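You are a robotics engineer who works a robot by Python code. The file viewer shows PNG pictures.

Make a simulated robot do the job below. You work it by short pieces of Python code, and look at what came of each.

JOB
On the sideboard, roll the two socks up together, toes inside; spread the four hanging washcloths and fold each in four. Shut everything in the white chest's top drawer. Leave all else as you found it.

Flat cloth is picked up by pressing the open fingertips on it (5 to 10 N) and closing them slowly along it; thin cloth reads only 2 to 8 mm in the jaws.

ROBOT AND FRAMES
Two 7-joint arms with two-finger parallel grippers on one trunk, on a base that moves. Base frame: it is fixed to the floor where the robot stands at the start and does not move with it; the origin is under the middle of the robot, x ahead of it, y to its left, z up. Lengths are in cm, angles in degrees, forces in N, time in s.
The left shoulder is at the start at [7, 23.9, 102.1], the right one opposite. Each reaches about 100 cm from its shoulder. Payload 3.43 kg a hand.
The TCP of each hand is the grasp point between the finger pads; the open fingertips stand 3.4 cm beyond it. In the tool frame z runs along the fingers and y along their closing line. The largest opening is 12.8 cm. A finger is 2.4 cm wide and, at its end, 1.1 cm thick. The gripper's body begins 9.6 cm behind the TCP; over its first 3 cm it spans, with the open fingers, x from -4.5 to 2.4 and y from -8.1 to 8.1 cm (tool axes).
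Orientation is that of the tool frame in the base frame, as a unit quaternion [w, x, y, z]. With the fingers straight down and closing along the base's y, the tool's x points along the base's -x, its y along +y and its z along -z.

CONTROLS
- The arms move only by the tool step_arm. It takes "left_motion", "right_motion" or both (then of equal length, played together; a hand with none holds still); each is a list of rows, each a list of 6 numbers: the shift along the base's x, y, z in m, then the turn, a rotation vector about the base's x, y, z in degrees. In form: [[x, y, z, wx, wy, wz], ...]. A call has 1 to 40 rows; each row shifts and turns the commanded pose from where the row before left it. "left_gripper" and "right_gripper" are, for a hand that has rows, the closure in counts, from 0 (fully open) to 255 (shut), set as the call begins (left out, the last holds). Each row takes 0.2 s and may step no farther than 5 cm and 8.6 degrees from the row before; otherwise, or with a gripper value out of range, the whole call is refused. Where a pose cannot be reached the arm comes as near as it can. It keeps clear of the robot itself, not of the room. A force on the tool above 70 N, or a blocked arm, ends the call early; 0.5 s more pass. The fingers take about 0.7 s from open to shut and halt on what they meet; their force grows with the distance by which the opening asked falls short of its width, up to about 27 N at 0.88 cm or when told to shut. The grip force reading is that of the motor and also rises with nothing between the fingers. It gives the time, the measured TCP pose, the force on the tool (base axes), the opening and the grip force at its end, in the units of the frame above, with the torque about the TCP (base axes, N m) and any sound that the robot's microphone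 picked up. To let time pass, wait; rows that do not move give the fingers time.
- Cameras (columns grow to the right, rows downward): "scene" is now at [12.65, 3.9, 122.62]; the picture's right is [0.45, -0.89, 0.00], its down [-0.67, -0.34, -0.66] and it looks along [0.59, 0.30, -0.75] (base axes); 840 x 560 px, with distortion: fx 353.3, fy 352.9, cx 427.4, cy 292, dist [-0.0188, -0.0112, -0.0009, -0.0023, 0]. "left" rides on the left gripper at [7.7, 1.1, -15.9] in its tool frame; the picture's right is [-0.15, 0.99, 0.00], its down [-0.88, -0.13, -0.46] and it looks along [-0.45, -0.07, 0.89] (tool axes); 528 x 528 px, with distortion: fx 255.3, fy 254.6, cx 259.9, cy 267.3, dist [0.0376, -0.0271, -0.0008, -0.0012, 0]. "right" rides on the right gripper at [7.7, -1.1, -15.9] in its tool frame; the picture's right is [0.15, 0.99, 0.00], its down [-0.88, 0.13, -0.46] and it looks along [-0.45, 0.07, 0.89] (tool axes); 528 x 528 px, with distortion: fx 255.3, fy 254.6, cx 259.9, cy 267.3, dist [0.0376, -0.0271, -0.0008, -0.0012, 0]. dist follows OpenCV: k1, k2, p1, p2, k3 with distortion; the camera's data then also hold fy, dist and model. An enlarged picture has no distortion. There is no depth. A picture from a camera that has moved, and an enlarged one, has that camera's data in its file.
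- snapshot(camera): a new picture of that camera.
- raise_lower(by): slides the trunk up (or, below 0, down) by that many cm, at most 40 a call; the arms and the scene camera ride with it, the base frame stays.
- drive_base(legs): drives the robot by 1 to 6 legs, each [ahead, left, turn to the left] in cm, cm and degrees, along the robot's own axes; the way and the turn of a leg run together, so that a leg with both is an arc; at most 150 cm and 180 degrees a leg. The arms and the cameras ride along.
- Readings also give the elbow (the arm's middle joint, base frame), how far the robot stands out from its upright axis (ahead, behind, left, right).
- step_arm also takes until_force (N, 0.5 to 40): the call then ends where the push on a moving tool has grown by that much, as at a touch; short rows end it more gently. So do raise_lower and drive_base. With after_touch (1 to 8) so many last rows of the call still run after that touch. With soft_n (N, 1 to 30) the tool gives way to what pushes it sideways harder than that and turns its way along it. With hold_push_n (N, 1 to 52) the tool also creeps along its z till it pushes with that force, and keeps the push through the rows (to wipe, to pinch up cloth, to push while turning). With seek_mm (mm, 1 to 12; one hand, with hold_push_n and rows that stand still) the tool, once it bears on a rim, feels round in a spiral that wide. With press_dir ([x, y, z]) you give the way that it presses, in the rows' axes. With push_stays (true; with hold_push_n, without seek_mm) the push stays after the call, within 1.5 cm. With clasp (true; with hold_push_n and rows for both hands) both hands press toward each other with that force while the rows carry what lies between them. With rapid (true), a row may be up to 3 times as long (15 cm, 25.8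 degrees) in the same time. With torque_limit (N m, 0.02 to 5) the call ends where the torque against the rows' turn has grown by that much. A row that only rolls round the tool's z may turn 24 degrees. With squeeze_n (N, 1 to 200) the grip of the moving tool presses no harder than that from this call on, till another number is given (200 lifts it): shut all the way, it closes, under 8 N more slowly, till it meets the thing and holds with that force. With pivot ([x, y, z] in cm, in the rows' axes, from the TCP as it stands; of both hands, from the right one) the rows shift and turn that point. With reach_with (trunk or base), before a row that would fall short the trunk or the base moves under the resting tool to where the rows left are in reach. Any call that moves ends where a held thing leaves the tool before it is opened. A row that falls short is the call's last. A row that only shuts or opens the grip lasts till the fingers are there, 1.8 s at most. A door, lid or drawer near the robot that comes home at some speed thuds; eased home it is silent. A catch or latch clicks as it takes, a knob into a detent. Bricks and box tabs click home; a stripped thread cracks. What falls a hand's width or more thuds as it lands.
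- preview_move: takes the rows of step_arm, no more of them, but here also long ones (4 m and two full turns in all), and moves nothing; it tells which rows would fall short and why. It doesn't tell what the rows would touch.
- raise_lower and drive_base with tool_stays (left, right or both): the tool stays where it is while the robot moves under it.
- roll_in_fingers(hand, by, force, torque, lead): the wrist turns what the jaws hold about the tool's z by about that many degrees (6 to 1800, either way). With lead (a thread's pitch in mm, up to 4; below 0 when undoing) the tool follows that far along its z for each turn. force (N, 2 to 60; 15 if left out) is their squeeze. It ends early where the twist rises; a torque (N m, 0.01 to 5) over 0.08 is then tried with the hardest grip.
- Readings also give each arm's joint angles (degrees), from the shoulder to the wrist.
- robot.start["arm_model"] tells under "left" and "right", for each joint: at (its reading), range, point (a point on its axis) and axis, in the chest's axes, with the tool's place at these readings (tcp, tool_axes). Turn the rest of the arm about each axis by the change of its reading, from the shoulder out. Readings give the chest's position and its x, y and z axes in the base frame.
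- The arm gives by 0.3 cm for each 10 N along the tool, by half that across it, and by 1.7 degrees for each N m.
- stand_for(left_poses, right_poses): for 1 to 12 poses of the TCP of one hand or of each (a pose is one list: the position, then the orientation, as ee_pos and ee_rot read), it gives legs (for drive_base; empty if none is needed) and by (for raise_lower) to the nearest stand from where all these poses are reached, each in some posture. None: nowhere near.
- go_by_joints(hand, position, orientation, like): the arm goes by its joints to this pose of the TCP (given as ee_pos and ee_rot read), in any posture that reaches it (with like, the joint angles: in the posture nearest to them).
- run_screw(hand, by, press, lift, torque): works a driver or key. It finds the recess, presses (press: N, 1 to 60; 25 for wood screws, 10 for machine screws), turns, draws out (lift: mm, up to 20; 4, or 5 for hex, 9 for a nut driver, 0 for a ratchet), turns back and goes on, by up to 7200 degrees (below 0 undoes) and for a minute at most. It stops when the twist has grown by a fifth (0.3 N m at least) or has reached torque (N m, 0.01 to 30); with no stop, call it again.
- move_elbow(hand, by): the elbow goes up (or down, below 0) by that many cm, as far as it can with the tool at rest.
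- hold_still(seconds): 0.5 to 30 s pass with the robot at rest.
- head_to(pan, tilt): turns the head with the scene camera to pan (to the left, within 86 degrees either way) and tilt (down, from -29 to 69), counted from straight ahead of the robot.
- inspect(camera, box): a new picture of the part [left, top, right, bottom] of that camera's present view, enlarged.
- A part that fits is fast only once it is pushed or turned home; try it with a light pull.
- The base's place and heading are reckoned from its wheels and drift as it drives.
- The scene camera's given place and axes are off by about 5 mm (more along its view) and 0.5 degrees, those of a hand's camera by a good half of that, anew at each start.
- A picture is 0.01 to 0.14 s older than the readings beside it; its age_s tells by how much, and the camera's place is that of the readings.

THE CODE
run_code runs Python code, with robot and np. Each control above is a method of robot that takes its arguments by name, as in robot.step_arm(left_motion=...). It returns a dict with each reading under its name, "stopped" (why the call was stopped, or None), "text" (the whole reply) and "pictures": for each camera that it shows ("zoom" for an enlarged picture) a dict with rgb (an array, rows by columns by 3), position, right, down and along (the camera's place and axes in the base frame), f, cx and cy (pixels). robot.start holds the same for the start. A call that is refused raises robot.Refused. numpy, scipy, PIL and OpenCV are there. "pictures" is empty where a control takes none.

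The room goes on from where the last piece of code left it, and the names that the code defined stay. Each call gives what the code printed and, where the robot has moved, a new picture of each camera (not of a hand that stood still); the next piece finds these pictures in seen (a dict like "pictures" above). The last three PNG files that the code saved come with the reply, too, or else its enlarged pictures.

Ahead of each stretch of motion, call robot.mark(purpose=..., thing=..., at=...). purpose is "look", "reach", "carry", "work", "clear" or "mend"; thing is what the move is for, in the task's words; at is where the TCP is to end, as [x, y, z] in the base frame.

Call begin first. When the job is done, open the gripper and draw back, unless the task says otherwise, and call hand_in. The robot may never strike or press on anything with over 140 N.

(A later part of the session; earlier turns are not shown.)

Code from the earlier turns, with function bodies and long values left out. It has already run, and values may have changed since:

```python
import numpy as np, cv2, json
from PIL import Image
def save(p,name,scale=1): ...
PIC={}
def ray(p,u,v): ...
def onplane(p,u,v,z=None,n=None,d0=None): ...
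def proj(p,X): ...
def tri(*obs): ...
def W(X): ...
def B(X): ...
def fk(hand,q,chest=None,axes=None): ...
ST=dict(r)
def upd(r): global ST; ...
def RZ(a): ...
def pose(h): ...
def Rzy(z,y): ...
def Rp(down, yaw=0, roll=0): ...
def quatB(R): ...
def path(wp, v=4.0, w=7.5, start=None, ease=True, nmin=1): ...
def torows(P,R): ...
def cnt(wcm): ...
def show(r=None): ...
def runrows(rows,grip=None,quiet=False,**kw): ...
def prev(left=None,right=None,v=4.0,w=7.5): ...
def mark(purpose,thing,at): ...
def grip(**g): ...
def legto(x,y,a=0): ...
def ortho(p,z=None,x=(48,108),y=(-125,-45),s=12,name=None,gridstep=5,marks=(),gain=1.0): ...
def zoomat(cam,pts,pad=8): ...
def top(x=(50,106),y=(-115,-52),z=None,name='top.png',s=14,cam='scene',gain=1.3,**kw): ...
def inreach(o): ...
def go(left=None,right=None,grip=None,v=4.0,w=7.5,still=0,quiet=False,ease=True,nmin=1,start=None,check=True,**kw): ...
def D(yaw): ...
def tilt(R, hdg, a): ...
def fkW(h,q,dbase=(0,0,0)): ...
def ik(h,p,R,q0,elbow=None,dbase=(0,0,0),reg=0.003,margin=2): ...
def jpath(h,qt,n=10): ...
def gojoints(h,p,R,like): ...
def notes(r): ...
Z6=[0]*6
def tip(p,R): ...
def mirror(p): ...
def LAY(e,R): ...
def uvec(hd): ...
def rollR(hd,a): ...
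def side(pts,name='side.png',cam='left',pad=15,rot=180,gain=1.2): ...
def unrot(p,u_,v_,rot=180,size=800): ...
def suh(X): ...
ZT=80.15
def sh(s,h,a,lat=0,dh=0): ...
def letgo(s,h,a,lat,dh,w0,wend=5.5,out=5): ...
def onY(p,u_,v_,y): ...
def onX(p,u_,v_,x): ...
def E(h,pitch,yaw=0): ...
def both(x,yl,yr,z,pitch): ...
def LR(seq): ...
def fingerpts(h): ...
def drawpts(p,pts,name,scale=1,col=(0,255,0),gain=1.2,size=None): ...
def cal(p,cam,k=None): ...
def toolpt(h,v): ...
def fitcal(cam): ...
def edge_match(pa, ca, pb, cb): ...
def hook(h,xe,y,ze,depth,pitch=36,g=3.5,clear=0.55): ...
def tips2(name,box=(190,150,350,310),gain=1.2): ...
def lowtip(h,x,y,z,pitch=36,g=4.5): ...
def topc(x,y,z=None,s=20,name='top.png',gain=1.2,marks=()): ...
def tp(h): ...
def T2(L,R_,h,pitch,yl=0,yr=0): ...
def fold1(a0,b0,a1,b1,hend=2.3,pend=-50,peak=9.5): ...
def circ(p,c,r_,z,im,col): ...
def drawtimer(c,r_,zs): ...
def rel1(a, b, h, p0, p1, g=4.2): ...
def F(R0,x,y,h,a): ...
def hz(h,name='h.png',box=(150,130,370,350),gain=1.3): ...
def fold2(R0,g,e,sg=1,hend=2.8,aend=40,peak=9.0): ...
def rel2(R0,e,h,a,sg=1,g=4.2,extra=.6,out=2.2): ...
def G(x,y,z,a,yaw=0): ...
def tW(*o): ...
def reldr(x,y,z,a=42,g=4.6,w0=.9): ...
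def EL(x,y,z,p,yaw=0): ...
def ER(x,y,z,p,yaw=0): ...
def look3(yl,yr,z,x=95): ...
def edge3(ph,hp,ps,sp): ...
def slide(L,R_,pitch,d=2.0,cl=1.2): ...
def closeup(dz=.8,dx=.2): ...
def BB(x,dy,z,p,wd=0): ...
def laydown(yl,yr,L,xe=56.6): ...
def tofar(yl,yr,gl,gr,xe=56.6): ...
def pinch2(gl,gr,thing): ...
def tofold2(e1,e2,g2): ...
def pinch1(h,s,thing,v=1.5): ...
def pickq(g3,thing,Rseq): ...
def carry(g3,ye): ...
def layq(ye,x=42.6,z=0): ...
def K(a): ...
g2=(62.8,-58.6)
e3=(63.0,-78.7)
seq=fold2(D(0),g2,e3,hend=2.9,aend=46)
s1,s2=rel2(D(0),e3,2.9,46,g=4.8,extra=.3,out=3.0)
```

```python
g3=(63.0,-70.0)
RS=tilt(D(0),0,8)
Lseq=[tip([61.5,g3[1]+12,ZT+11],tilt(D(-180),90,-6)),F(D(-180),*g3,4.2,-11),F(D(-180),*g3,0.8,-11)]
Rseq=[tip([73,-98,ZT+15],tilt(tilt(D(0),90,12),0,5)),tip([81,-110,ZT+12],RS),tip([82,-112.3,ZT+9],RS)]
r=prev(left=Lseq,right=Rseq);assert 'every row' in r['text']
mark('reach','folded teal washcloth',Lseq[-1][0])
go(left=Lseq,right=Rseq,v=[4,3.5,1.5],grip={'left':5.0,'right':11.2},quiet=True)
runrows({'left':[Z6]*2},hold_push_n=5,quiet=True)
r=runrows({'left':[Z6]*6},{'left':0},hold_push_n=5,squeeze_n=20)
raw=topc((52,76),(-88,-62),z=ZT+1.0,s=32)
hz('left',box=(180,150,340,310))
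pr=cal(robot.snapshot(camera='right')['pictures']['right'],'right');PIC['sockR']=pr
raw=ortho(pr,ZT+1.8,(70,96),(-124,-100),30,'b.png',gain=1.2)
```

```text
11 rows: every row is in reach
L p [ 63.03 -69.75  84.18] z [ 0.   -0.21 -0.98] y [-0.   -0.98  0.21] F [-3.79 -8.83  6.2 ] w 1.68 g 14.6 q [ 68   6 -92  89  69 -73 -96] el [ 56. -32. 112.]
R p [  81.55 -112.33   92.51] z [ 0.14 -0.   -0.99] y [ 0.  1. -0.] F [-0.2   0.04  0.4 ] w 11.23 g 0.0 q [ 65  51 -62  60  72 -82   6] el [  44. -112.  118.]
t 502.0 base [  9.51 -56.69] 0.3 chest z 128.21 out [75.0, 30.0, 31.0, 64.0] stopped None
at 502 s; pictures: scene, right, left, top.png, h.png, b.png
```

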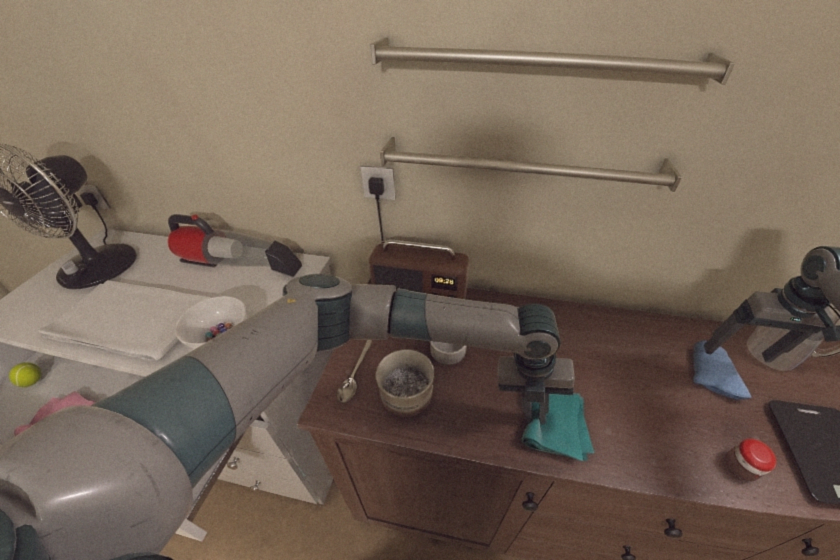

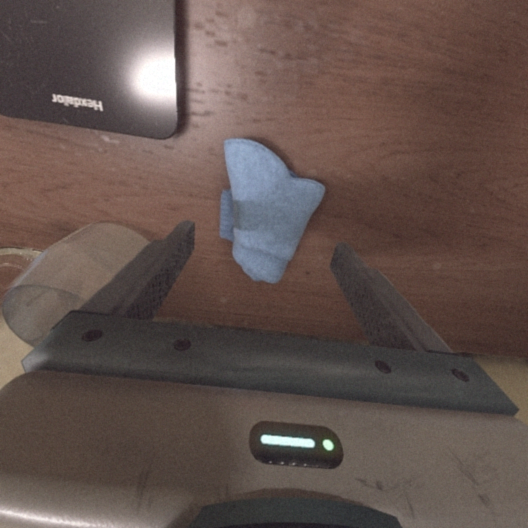

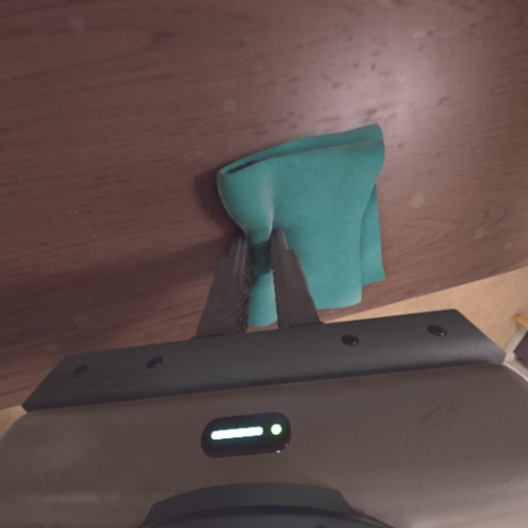

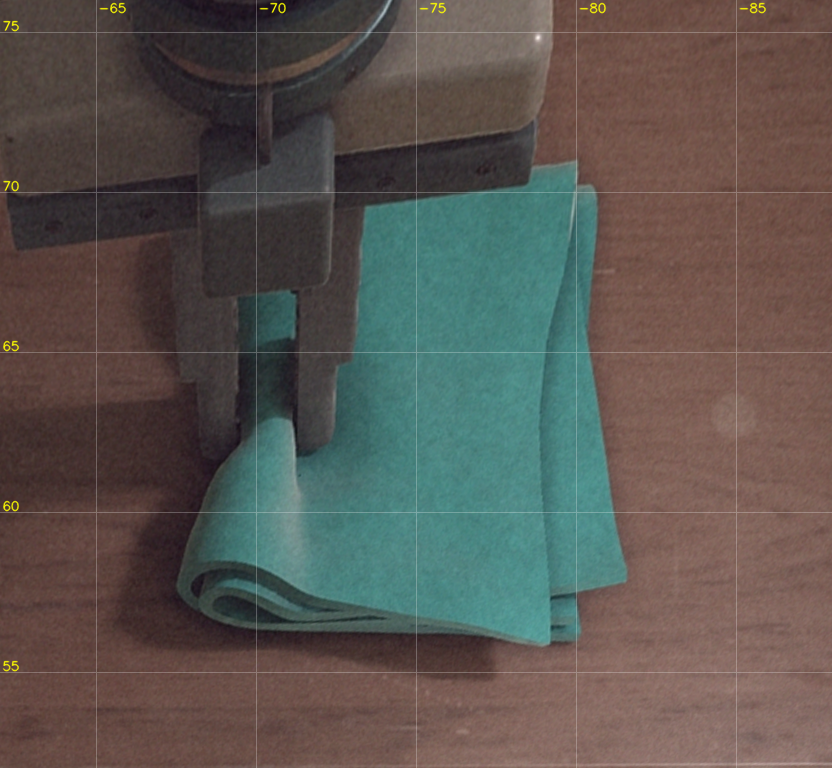

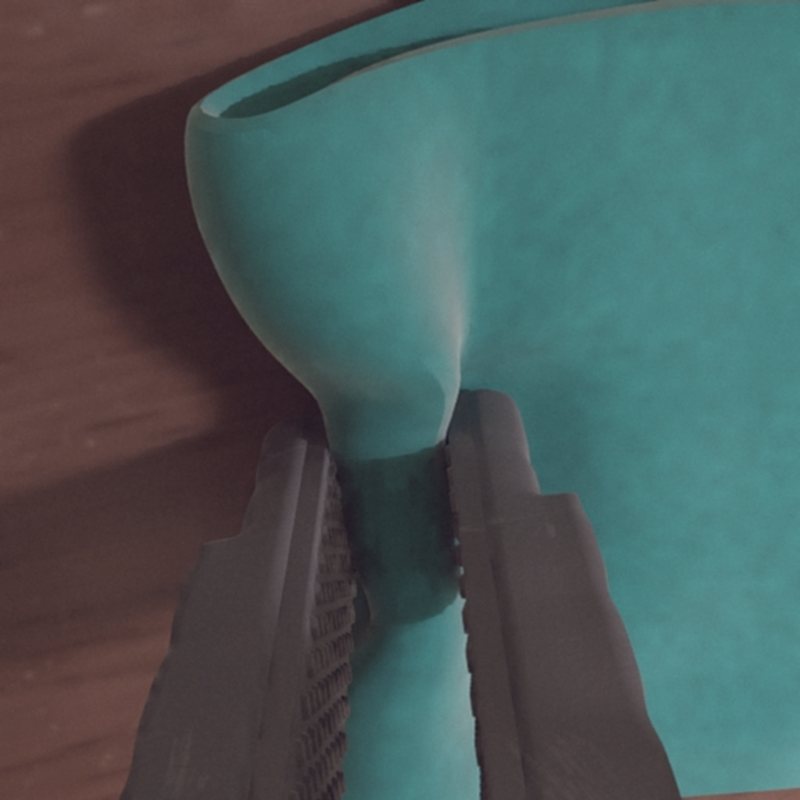

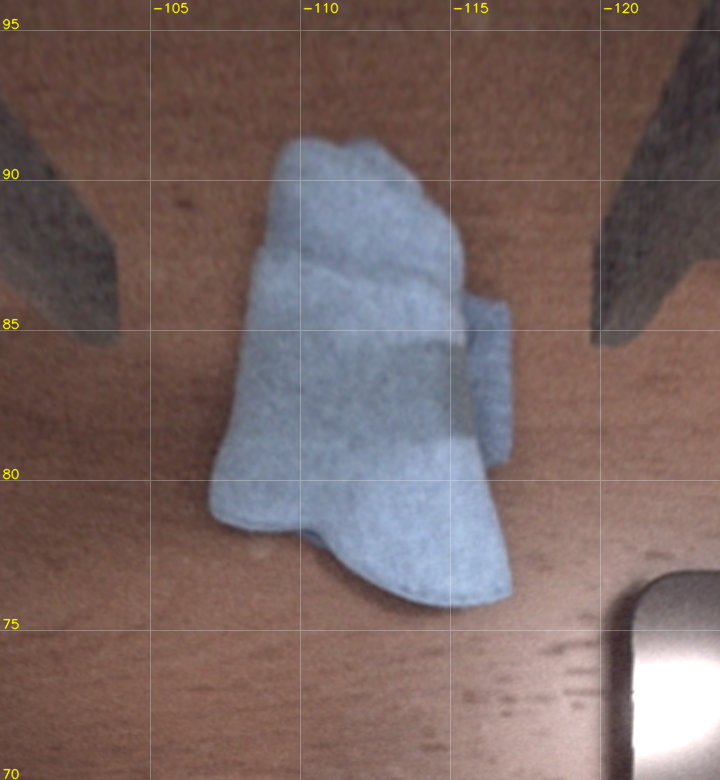

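```python
s=[tip([83.2,-112.4,ZT+3],RS),tip([83.3,-112.4,ZT+.5],RS)]
mark('reach','rolled socks',s[-1][0])
r=go(right=s,v=[3,1.5],quiet=True)
r=runrows({'right':[Z6]*2},{'right':3.0},squeeze_n=12)
r=runrows({'right':[Z6]*1},quiet=True) if False else r
hz('right',box=(150,110,390,350),gain=1.1)
p=cal(zoomat('scene',[[75,-104,80],[75,-120,80],[92,-120,88],[92,-104,88]],3),'scene');Image.fromarray(np.clip(p['rgb']*1.3,0,255).astype(np.uint8)).save('a.png')
```

```text
L p [ 63.03 -69.73  84.18] z [ 0.   -0.21 -0.98] y [-0.   -0.98  0.21] F [-3.53 -8.58  6.1 ] w 1.68 g 15.3 q [ 68   6 -92  88  69 -73 -96] el [ 56. -32. 112.]
R p [  82.85 -112.37   84.1 ] z [ 0.13  0.   -0.99] y [-0.  1.  0.] F [-0.45 -0.22  1.6 ] w 2.94 g 2.6 q [ 61  45 -61  47  70 -74  -1] el [  46. -109.  114.]
t 508.9 base [  9.51 -56.69] 0.3 chest z 128.21 out [76.0, 30.0, 31.0, 62.0] stopped None
at 509 s; pictures: scene, right, h.png, a.png
```

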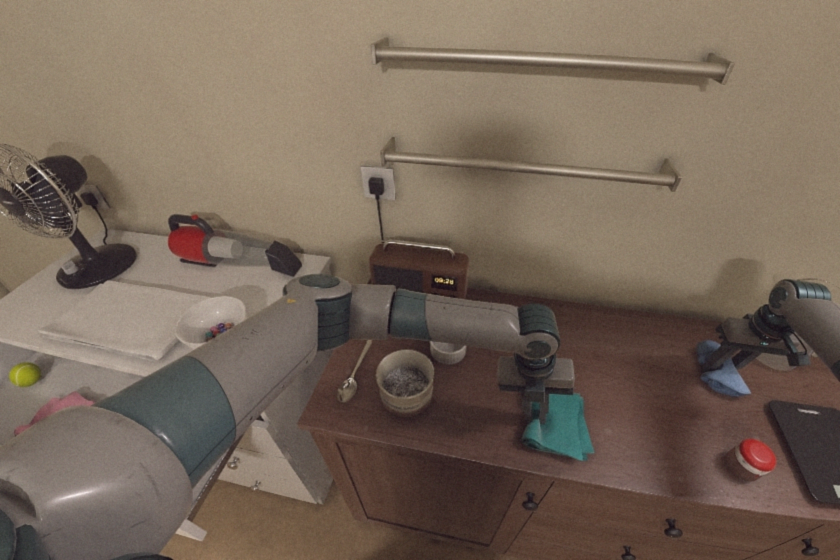

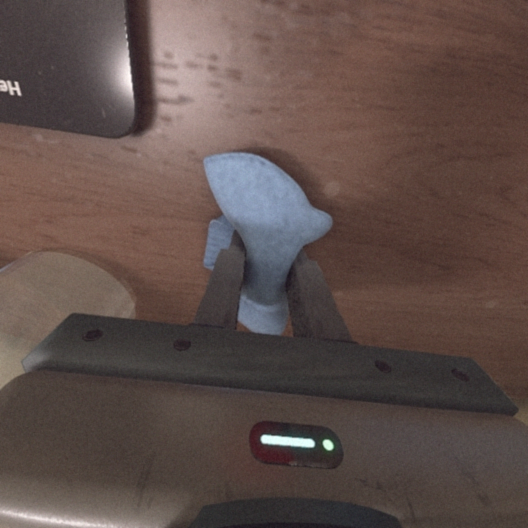

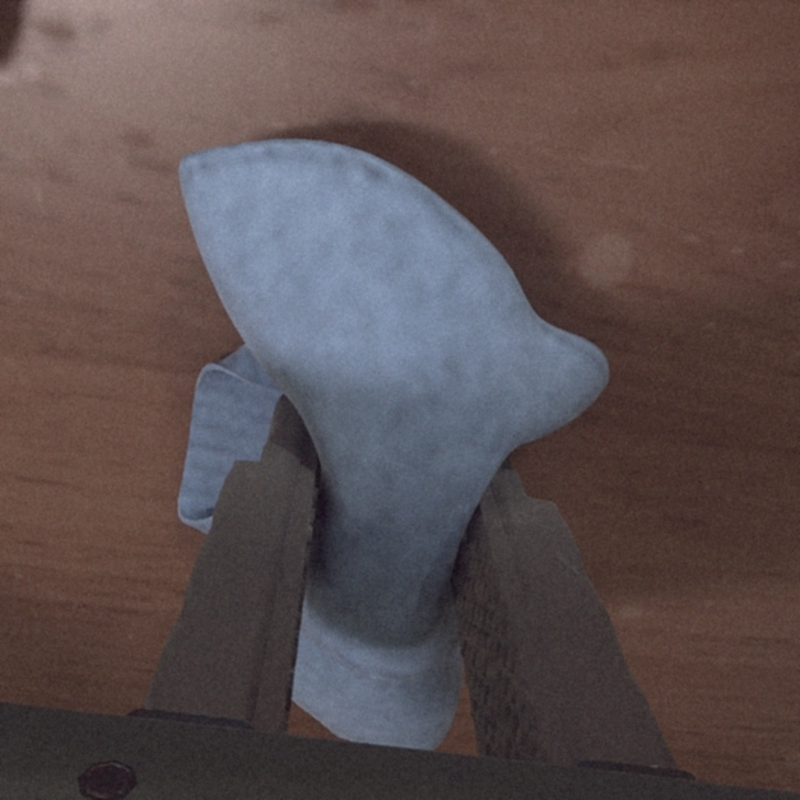

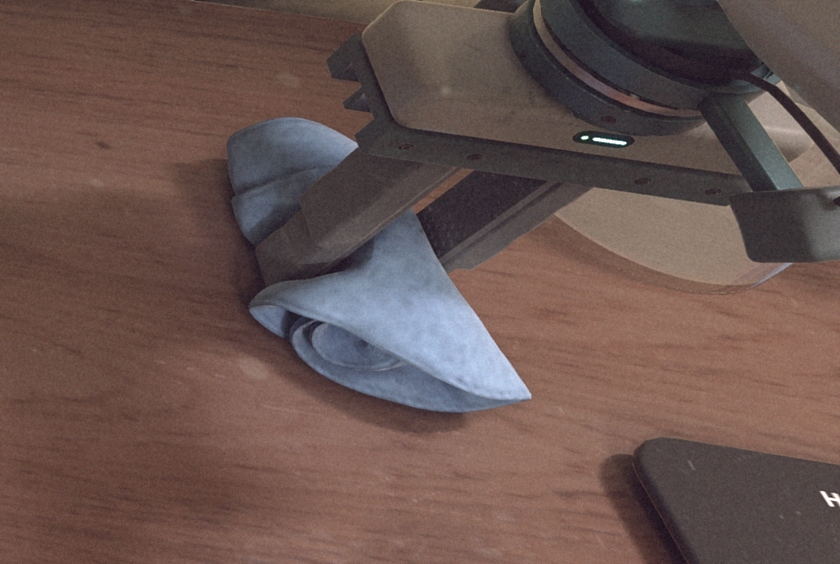

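```python
Lseq=[F(D(-180),63,-71,7,-8),tip([60,-65,ZT+16],D(-168)),tip([54,-50,ZT+22],D(-125)),G(51,-28,103,14,-55),G(50.5,-17,102,30,0)]
Rseq=[tip([83,-112,ZT+7],RS),tip([79,-108,ZT+16],RS),tip([67,-92,ZT+20],tilt(D(0),0,5)),tip([56,-70,101],D(0)),tip([51.5,-56,101],D(0))]
r=prev(left=Lseq,right=Rseq,v=4.6,w=8.2)
for h,sq in(('left',Lseq),('right',Rseq)):
    q=np.array(ST[h+'_joint angles'])
    for p,R in sq:
        q,e,el=ik(h,p,R,q);print(h,q,e,el,np.round(p-24*R.as_matrix()[:,2]))
```

```text
26 rows: every row is in reach
left [ 73.1   3.3 -90.4  89.7  73.7 -80.3 -93.8] 0.0 [ 58. -34. 116.] [ 63. -67. 114.]
left [ 81.4   6.9 -87.8 101.5  81.9 -92.6 -74.2] 0.0 [ 59. -31. 122.] [ 60. -65. 124.]
left [ 85.5  27.3 -83.2 126.8  89.6 -95.9 -26.1] 0.0 [ 56. -16. 126.] [ 54. -50. 130.]
left [  88.3   52.5  -86.2  138.3   90.  -106.1   30.2] 0.0 [ 45.  -1. 128.] [ 51. -35. 130.]
left [  93.5   59.  -100.4  138.7   79.9 -113.    78.6] 0.0 [ 41.   2. 129.] [ 50. -31. 126.]
right [ 64.3  48.1 -60.8  55.4  70.1 -80.1   3.8] 0.0 [  46. -111.  116.] [  79. -112.  114.]
right [ 67.1  55.4 -59.5  76.6  72.2 -90.2  16.9] 0.0 [  42. -115.  119.] [  75. -108.  123.]
right [  66.6   56.8  -59.8  111.8   77.7 -101.    50.2] 0.0 [  42. -115.  119.] [ 65. -92. 127.]
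right [  70.5   32.8  -66.3  127.2   84.3 -110.1   90.4] 0.0 [  53. -102.  117.] [ 56. -70. 128.]
right [  71.9   12.1  -71.4  123.3   82.5 -111.8  107.3] 0.0 [ 58. -87. 116.] [ 52. -56. 128.]
at 509 s; pictures: scene
```

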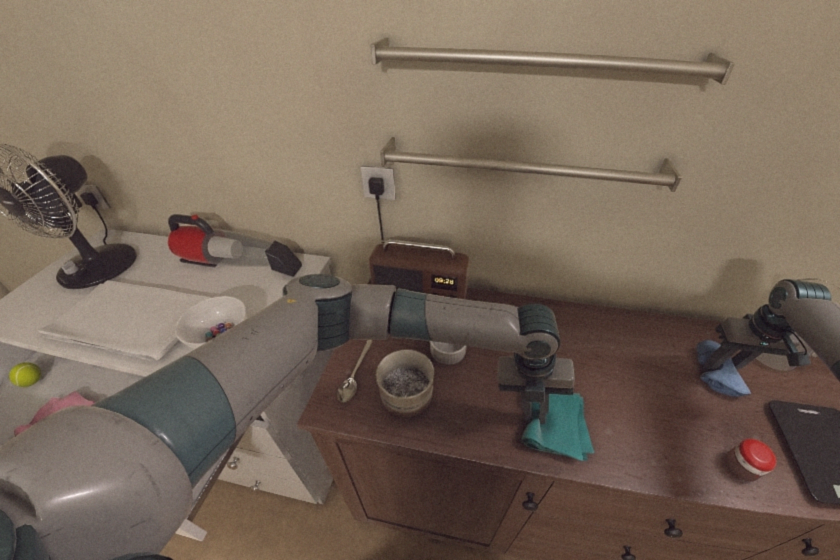

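```python
Lseq[-2:]=[G(51,-26,103,12,-55),G(50.5,-9,102,28,0)]
Rseq[-2:]=[tip([57,-70,101],D(0)),tip([52,-52,101],tilt(D(0),90,6))]
mark('carry','rolled socks and folded teal washcloth',Rseq[-1][0])
r=go(left=Lseq,right=Rseq,v=[2.5,3.5,4.5,4.5,4],w=8.2,grip={'right':2.6})
p=cal(zoomat('scene',[[44,-44,90],[44,-60,90],[60,-60,106],[60,-44,106]],3),'scene');Image.fromarray(np.clip(p['rgb']*1.3,0,255).astype(np.uint8)).save('a.png');PIC['zs']=p
hz('right',box=(150,110,390,350),gain=1.1)
```

```text
L p [ 50.53 -10.18 104.39] z [-0.    0.45 -0.89] y [-0.    0.89  0.45] F [-0.71  1.06 -1.1 ] w 1.01 g 16.2 q [  86   73  -90  136   73 -112   60] el [ 32.   7. 127.]
R p [ 51.96 -52.33 104.28] z [ 0.    0.1  -0.99] y [0.   0.99 0.1 ] F [-0.06  0.22 -0.6 ] w 2.69 g 2.1 q [ 80  13 -80 123  84 -96 108] el [ 59. -87. 122.]
t 516.1 base [  9.51 -56.69] 0.3 chest z 128.1 out [56.0, 30.0, 71.0, 38.0] stopped None
at 516 s; pictures: scene, right, left, a.png, h.png
```

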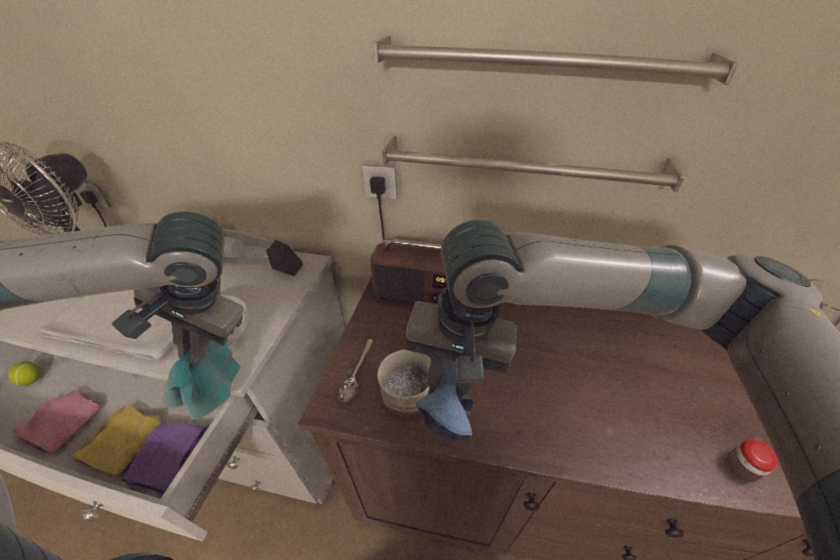

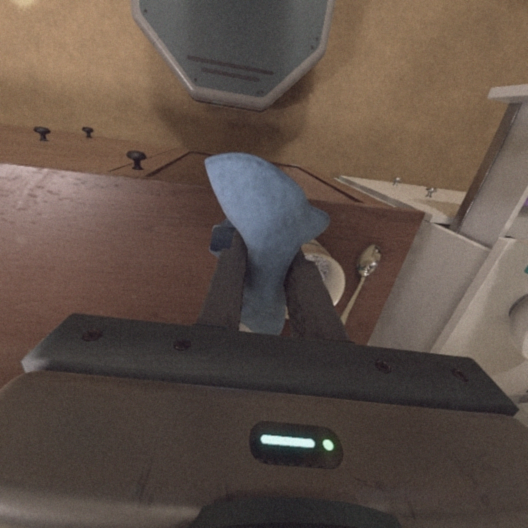

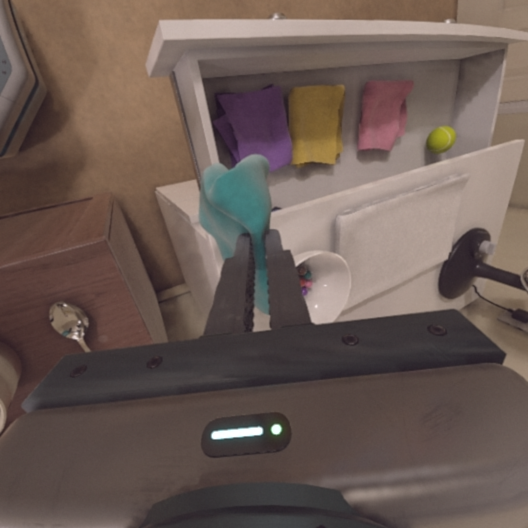

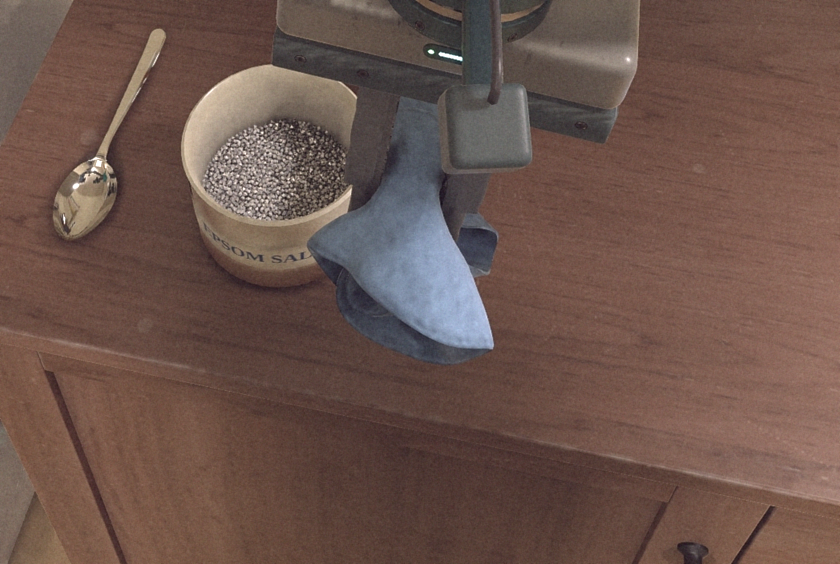

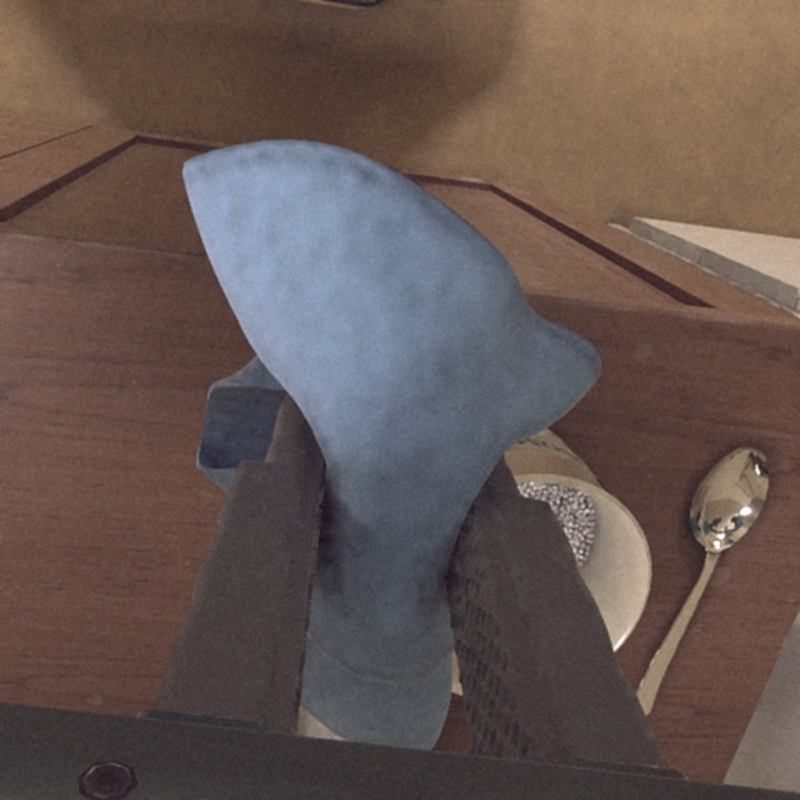

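```python
for by in (4,10,16):
    db=(-9.5,by+56.7,0);print('base y',by)
    q=np.array(ST['left_joint angles'])
    for p,R in [G(41,64,90,35),G(41,65.5,82.5,45),G(41,60,80,45),G(41,55,75,20),G(41,52.5,71.5,5)]:
        q,e,el=ik('left',p,R,q,dbase=db);print(' L',q,e,el)
    q=np.array(ST['right_joint angles'])
    for p,R in [G(42,30,85,6),G(42,31,71.5,6),G(42,32,71.5,30),G(44,46,71,20)]:
        q,e,el=ik('right',p,R,q,dbase=db);print(' R',q,e,el)
```

```text
base y 4
 L [  74.7   79.2 -101.3  123.2   49.3  -96.5   49.9] 0.0 [ 17.  69. 125.]
 L [  65.9   70.7 -107.2  115.6   37.4  -96.9   59.2] 0.0 [ 22.  67. 120.]
 L [  62.9   63.8 -107.3  116.3   38.1 -101.2   66.4] 0.0 [ 26.  65. 117.]
 L [  61.3   69.6 -103.1  114.7   48.9  -76.    58.7] 0.0 [ 22.  67. 119.]
 L [  58.4   71.7 -102.   108.8   59.1  -58.6   48.7] 0.0 [ 21.  67. 119.]
 R [ 68.9 -13.9 -94.1  85.7  68.3 -83.8 100.9] 0.0 [ 45.  -6. 113.]
 R [  58.4  -16.6 -102.1   70.5   61.5  -72.6   93.7] 0.0 [ 41.  -5. 107.]
 R [ 52.1  -2.8 -97.7  83.8  51.1 -51.9  93. ] 0.0 [ 41. -15. 102.]
 R [ 48.2 -21.  -90.   59.   50.8 -58.4  82.4] 4.68 [ 36.  -2. 102.]
base y 10
 L [  74.    73.  -101.   127.9   51.4 -102.6   58.9] 0.0 [ 22.  74. 123.]
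 L [  65.6   64.8 -107.3  119.5   39.9 -103.8   66.2] 0.0 [ 26.  71. 119.]
 L [  62.3   57.2 -106.9  118.9   41.2 -107.5   73. ] 0.0 [ 29.  68. 115.]
 L [  60.1   63.8 -102.   118.4   48.3  -82.1   66.1] 0.0 [ 25.  71. 117.]
 L [  57.    67.  -100.4  113.5   55.2  -63.7   57.7] 0.0 [ 23.  72. 117.]
 R [ 68.5  -5.8 -93.7  96.4  67.3 -85.2 103.1] 0.0 [ 47.  -6. 112.]
 R [  58.7   -8.  -101.7   82.2   59.   -74.2   96.6] 0.0 [ 43.  -5. 106.]
 R [ 51.9   5.3 -97.3  92.5  49.6 -52.6  93.4] 0.0 [ 41. -15. 101.]
 R [ 52.6 -21.  -95.3  57.8  57.9 -59.7  83.3] 0.0 [ 38.   4. 104.]
base y 16
 L [  73.1   65.5 -100.2  131.1   54.6 -108.5   68.2] 0.0 [ 26.  78. 122.]
 L [  65.2   57.8 -107.1  121.9   43.5 -109.9   73.4] 0.0 [ 30.  74. 117.]
 L [  61.8   49.8 -106.4  119.9   45.1 -113.    79.6] 0.0 [ 33.  71. 113.]
 L [  59.1   57.1 -100.9  120.7   48.5  -87.9   73. ] 0.0 [ 29.  74. 114.]
 L [ 55.6  61.1 -98.9 116.8  52.5 -69.3  65.7] 0.0 [ 26.  76. 114.]
 R [ 68.1   2.2 -93.3 105.5  66.4 -86.1 104. ] 0.0 [ 47.  -6. 112.]
 R [  58.5    0.3 -101.2   91.8   56.9  -75.4   97.8] 0.0 [ 44.  -5. 105.]
 R [ 51.6  13.3 -96.9  99.5  49.  -52.4  92.1] 0.0 [ 40. -15. 101.]
 R [ 53.8 -11.6 -96.4  71.7  56.1 -61.1  88.4] 0.0 [ 40.   4. 103.]
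at 516 s; pictures: none, as the robot has not moved
```

```python
mark('carry','rolled socks and folded teal washcloth',pose('left')[0]+[-9.5,68.7,0])
l1=legto(1,-34,0.3);l2=[-1+46*np.sin(np.radians(.3)),46,0]
r=upd(robot.drive_base(legs=[l1,l2]));notes(r);show()
p=cal(zoomat('scene',[[30,-6,68],[30,72,68],[56,72,80],[56,-6,80]],3),'scene');Image.fromarray(np.clip(p['rgb']*1.3,0,255).astype(np.uint8)).save('a.png');PIC['f1']=p
```

```text
L p [ 39.53  59.34 104.41] z [-0.01  0.45 -0.89] y [-0.02  0.89  0.45] F [-0.88  1.19 -1.  ] w 1.01 g 15.7 q [  86   73  -90  136   73 -112   60] el [ 20.  76. 127.]
R p [ 41.79  17.21 104.3 ] z [ 0.    0.1  -0.99] y [-0.01  0.99  0.1 ] F [ 0.31  0.04 -0.4 ] w 2.69 g 1.7 q [ 80  13 -80 123  84 -96 108] el [ 49. -18. 122.]
t 521.2 base [-0.5  11.67] 1.4 chest z 128.1 out [56.0, 30.0, 71.0, 38.0] stopped None
at 521 s; pictures: scene, right, left, a.png
```

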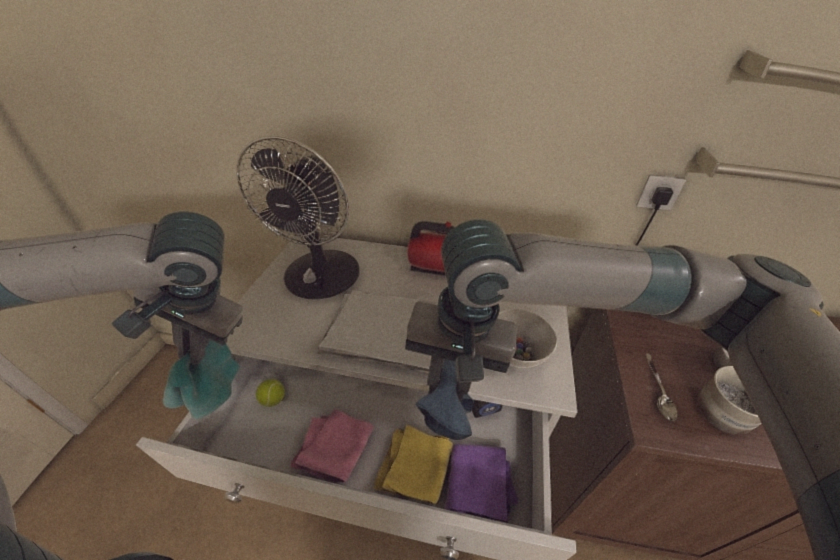

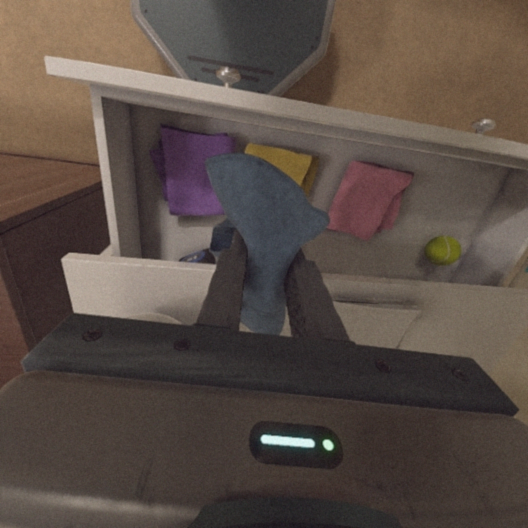

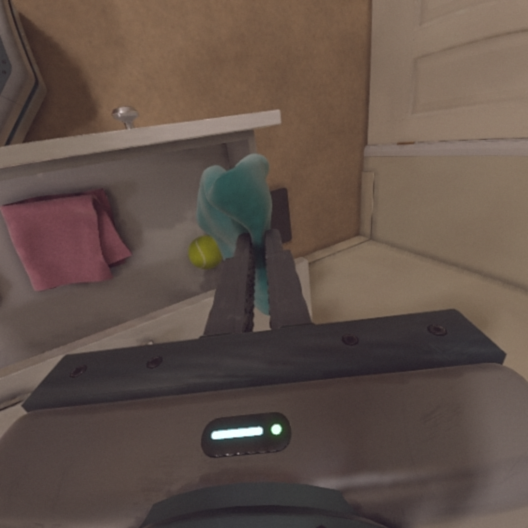

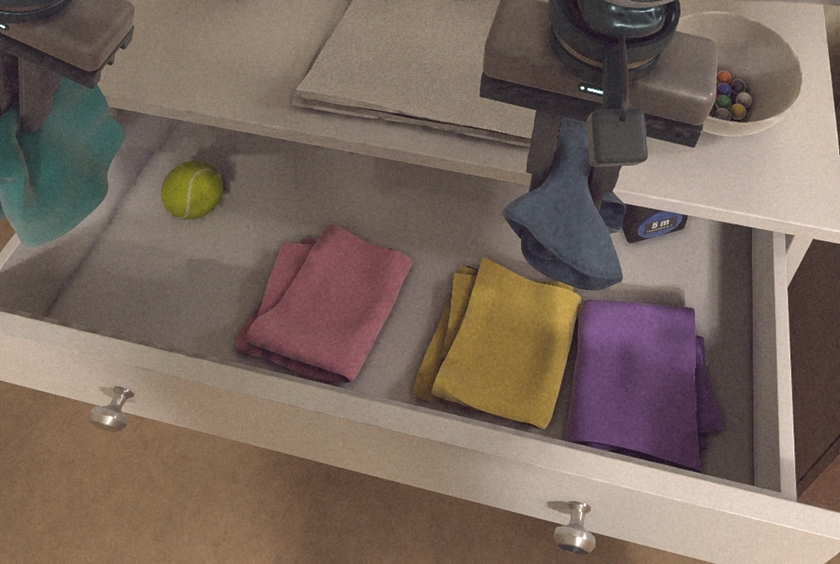

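```python
S={k:cal(robot.snapshot(camera=k)['pictures'][k],k) for k in ('scene','left','right')};PIC['F']=S
print('panel R',tW((S['scene'],575,541),(S['right'],47,57)),'panel L',tW((S['scene'],138,440),(S['left'],281,111)))
print('top R',tW((S['scene'],577,411),(S['right'],63,258)))
print('knobs',tW((S['scene'],449,553),(S['right'],228,73)),tW((S['scene'],232,497),(S['left'],124,112)))
print('ball',tW((S['scene'],270,391),(S['left'],205,251),(S['right'],443,250)))
def zz(cam,box,name,gain=1.3,sz=None):
    p=cal(robot.inspect(camera=cam,box=list(box))['pictures']['zoom'],cam)
    Image.fromarray(np.clip(p['rgb']*gain,0,255).astype(np.uint8)).save(name);return p
pl=zz('left',(0,160,150,310),'a.png',1.5)
ps=zz('scene',(270,395,405,485),'b.png',1.4)
pr=zz('right',(135,110,255,230),'c.png',1.5)
```

```text
panel R (array([30.9, -5.5, 84.9]), [0.44, 0.44]) panel L (array([29.1, 74. , 84.5]), [0.17, 0.17])
top R (array([54.4, -7.7, 84.3]), [0.26, 0.26])
knobs (array([27.4, 12.9, 74.8]), [0.07, 0.07]) (array([26.5, 55.5, 75. ]), [0.08, 0.08])
ball (array([50. , 62. , 72.8]), [0.56, 0.44, 0.2])
at 522 s; pictures: a.png, b.png, c.png
```

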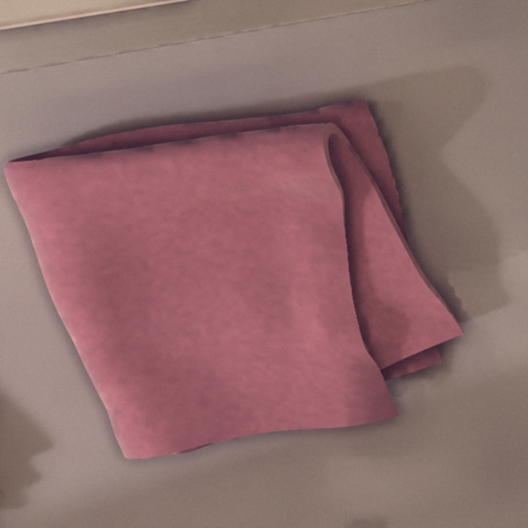

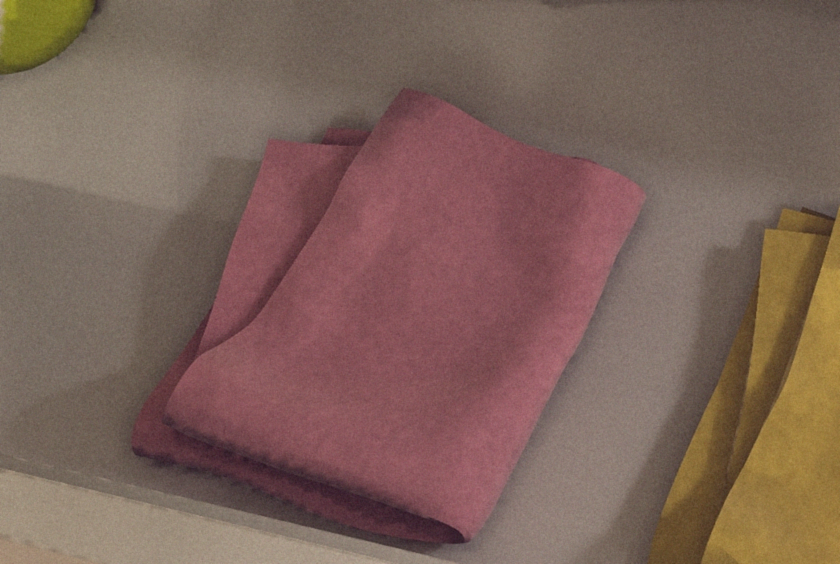

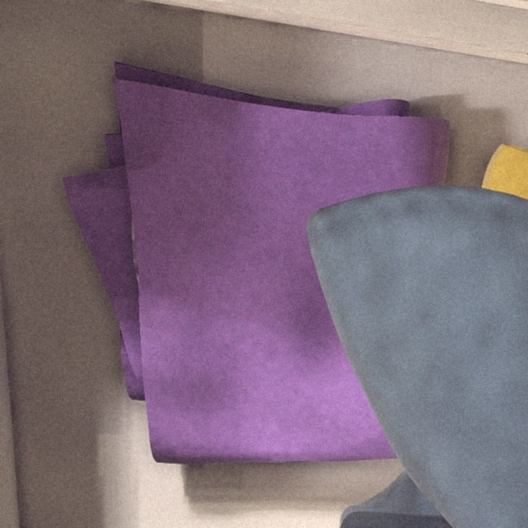

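```python
print('pink top',tW((pl,398,416),(ps,404,88)),'third',tW((pl,464,333),(ps,267,140)),'second',tW((pl,441,358),(ps,329,128)))
print('tubes',tW((pl,368,100),(ps,135,450)),tW((pl,332,125),(ps,166,418)),'spine',tW((pl,126,457),(ps,646,187)),tW((pl,6,165),(ps,470,540)))
ps2=zz('scene',(420,435,555,525),'b.png',1.5)
ps3=zz('scene',(350,415,485,505),'a.png',1.4)
```

```text
pink top (array([50.6, 45.6, 70.7]), [0.11, 0.11]) third (array([47.3, 49.8, 70.9]), [0.11, 0.11]) second (array([48.8, 48.2, 69.5]), [0.21, 0.21])
tubes (array([35.9, 49.5, 69.8]), [0.12, 0.12]) (array([36.4, 47.9, 72.1]), [0.13, 0.13]) spine (array([48.8, 34.8, 70.6]), [0.15, 0.15]) (array([35.7, 36.5, 70.5]), [0.0, 0.0])
at 522 s; pictures: b.png, a.png
```

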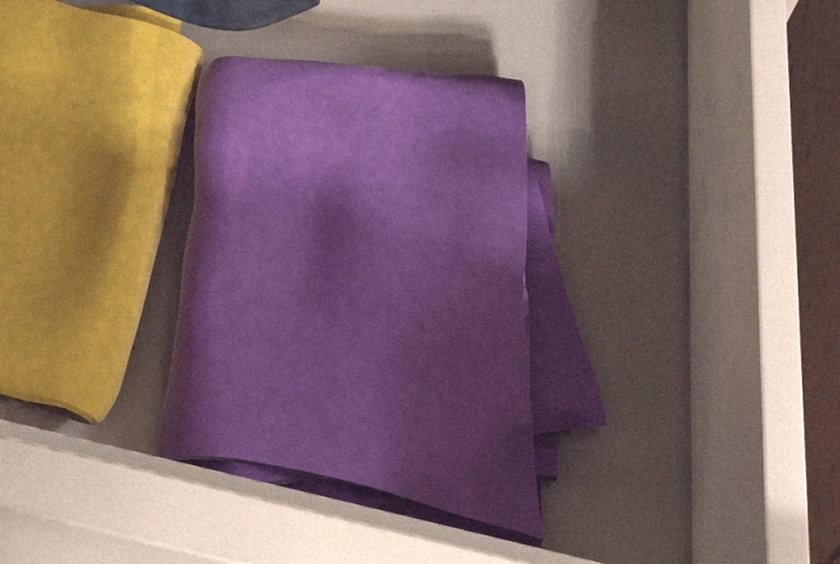

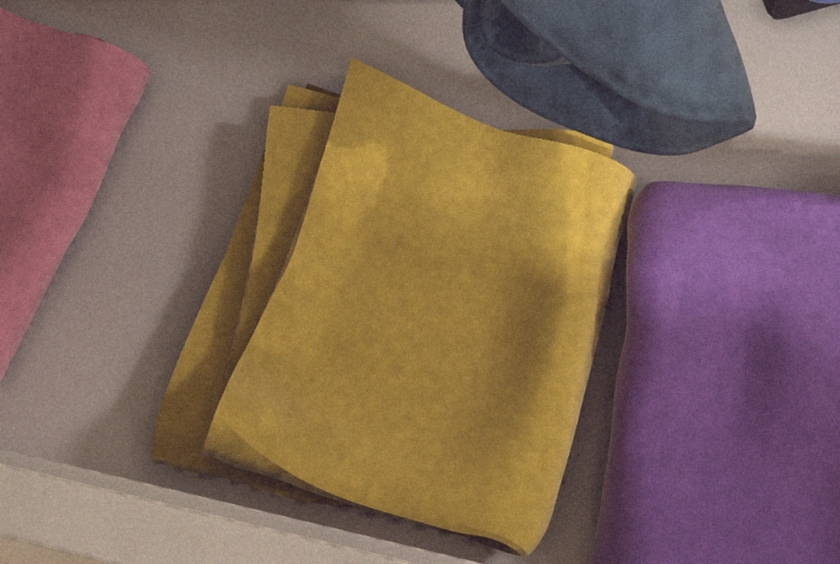

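```python
print('top',tW((pr,117,81),(ps2,542,540)))
print('long tri',tW((pr,64,178),(ps2,606,425)),'small',tW((pr,105,135),(ps2,556,480)))
print('lower end',tW((pr,131,398),(ps2,548,163)),'top tube',tW((pr,155,460),(ps2,523,82)))
print('dark',W(onplane(pr,116,62,z=70.6)))
pa=zz('right',(145,120,195,220),'a.png',1.9)
pb=zz('scene',(490,440,530,520),'b.png',1.9)
im=PIC['dr4']['rgb'][150:400,520:720];Image.fromarray(np.clip(im*1.9,0,255).astype(np.uint8)).resize((800,1000),Image.LANCZOS).save('c.png')
```

```text
top (array([36. ,  2.6, 69.8]), [0.04, 0.04])
long tri (array([39.6,  0.8, 70.5]), [0.01, 0.01]) small (array([37.9,  2.1, 69.6]), [0.03, 0.03])
lower end (array([47.8,  3.1, 70.2]), [0.03, 0.03]) top tube (array([50. ,  4.3, 71.4]), [0.04, 0.04])
dark [35.3   2.77 70.6 ]
at 522 s; pictures: a.png, b.png, c.png
```

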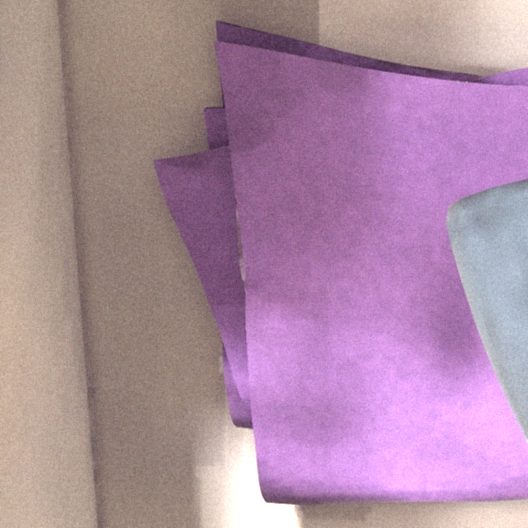

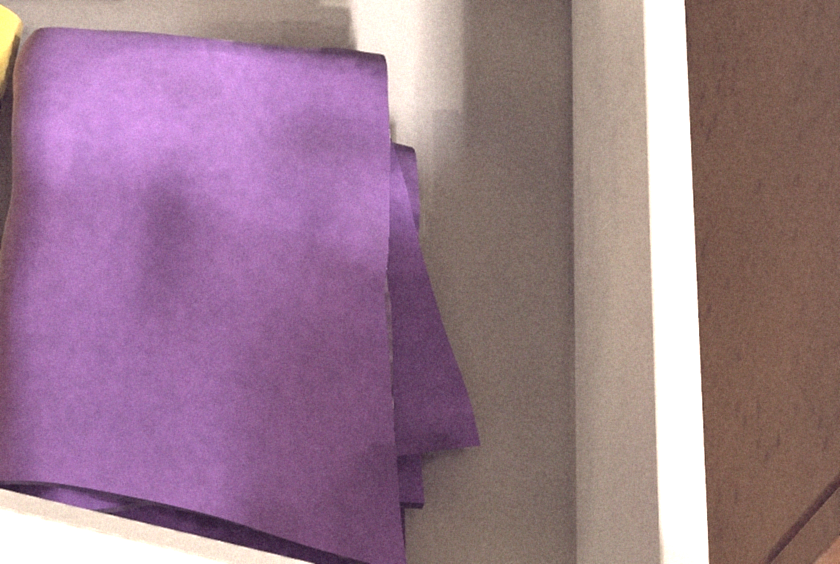

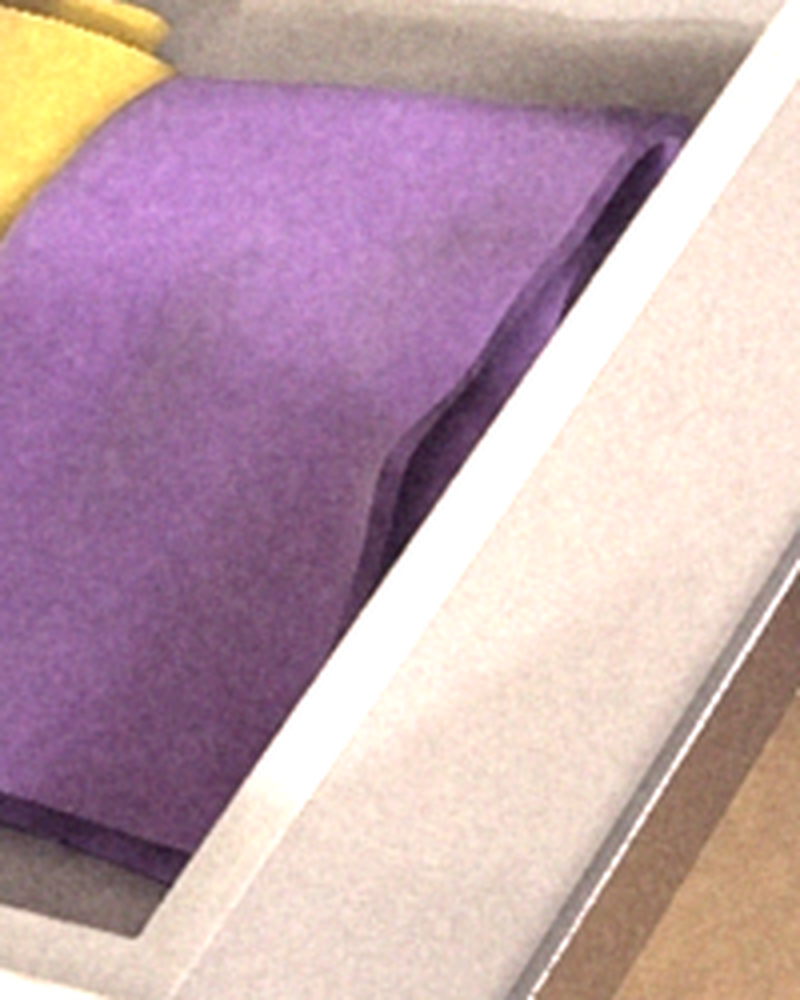

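```python
pl=zz('left',(150,100,330,330),'a.png',1.3)
ps=zz('scene',(120,320,310,480),'b.png',1.5)
print(tp('left'))
```

```text
[ 39.5   60.87 101.37]
at 522 s; pictures: a.png, b.png
```

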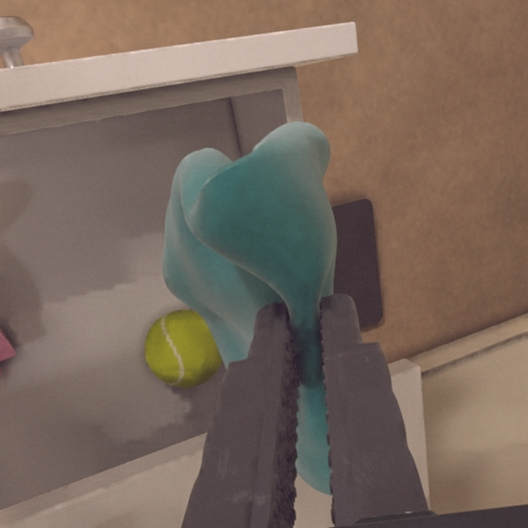

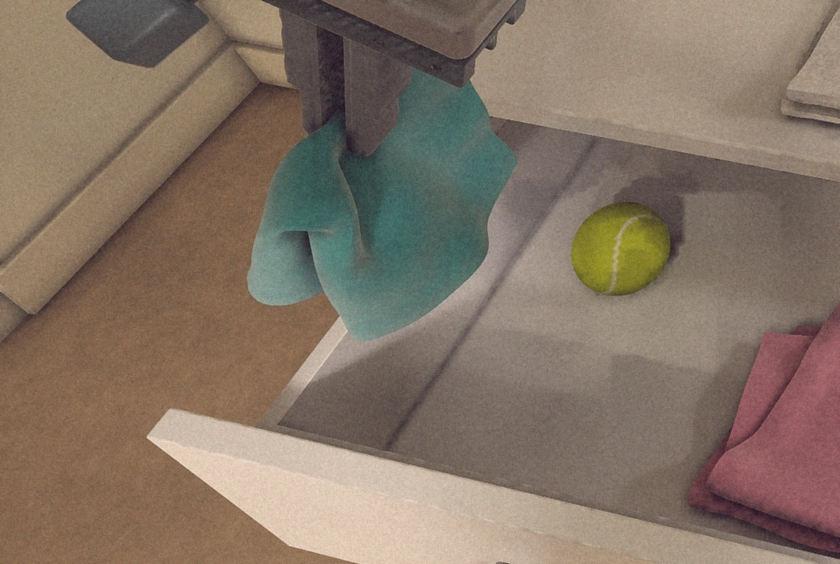

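```python
w,e=tW((pl,283,90),(ps,275,425));print('inner top corner',w,e,'floor corner',onY(pl,230,98,w[1]),'scene floor line',onY(ps,388,447,w[1]),onY(ps,595,140,w[1]))
print('panel',tW((pl,354,23),(ps,148,436)),tW((pl,358,53),(ps,171,408)))
print('ball',tW((pl,184,348),(ps,621,248)))
print('bottom tube',tW((pl,205,150),(ps,362,340)),'top tube',tW((pl,305,125),(ps,262,297)),'wave',tW((pl,165,275),(ps,480,262)))
print('back corner',[onY(ps,517,160,y) for y in (58,60,62,64)])
print('chest top L',tW((pl,420,366),(S['scene'],232,352)), 'edge',W(onplane(ps,700,145,z=85.5)))
```

```text
inner top corner [31.8 71.1 79.6] [0.05, 0.05] floor corner [31.84 71.1  69.16] scene floor line [34.94 71.1  69.31] [59.95 71.1  70.07]
panel (array([28.8, 74.9, 82.8]), [0.0, 0.0]) (array([30.4, 75.1, 82.7]), [0.02, 0.02])
ball (array([50. , 62. , 72.7]), [0.19, 0.19])
bottom tube (array([34. , 62. , 89.5]), [0.08, 0.08]) top tube (array([33.4, 65.5, 93.4]), [0.11, 0.11]) wave (array([39.4, 58.7, 89.6]), [0.11, 0.11])
back corner [array([44.07, 58.  , 93.19]), array([45.48, 60.  , 90.64]), array([46.89, 62.  , 88.08]), array([48.29, 64.  , 85.52])]
chest top L (array([ 86.2, 117.4,  27.4]), [0.09, 0.09]) edge [52.03 53.11 85.5 ]
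at 522 s; pictures: none, as the robot has not moved
```

```python
x=39.05
lay=[G(x+.2,64.5,91,38,1),G(x,65.7,84.2,46,1),G(x,65.5,82.5,48,1),G(x,64.2,81.2,48,1),G(x,59.4,79.9,42,1),G(x,55.8,76,22,1),G(x,53.5,72.5,8,1),G(x,52.8,71.2,5,1)]
r=prev(left=lay);assert 'every row' in r['text']
mark('carry','folded teal washcloth',lay[-1][0])
r=go(left=lay,v=[3.5,2.5,1.6,1.6,1.8,1.8,1.8,1.2])
pl=zz('left',(150,100,400,350),'a.png',1.4)
ps=zz('scene',(170,370,360,500),'b.png',1.5)
```

```text
13 rows: every row is in reach
L p [39.05 52.59 74.6 ] z [ 0.    0.09 -1.  ] y [-0.02  1.    0.09] F [-1.92  1.09  0.1 ] w 1.01 g 15.5 q [ 55  65 -99 116  52 -67  62] el [ 22.  74. 116.]
R p [ 41.78  17.24 104.29] z [ 0.    0.1  -0.99] y [-0.01  0.99  0.1 ] F [ 0.26 -0.25 -0.2 ] w 2.69 g 1.8 q [ 80  13 -80 123  84 -96 108] el [ 49. -18. 122.]
t 526.0 base [-0.5  11.67] 1.4 chest z 128.09 out [56.0, 30.0, 69.0, 38.0] stopped None
at 526 s; pictures: scene, left, a.png, b.png
```

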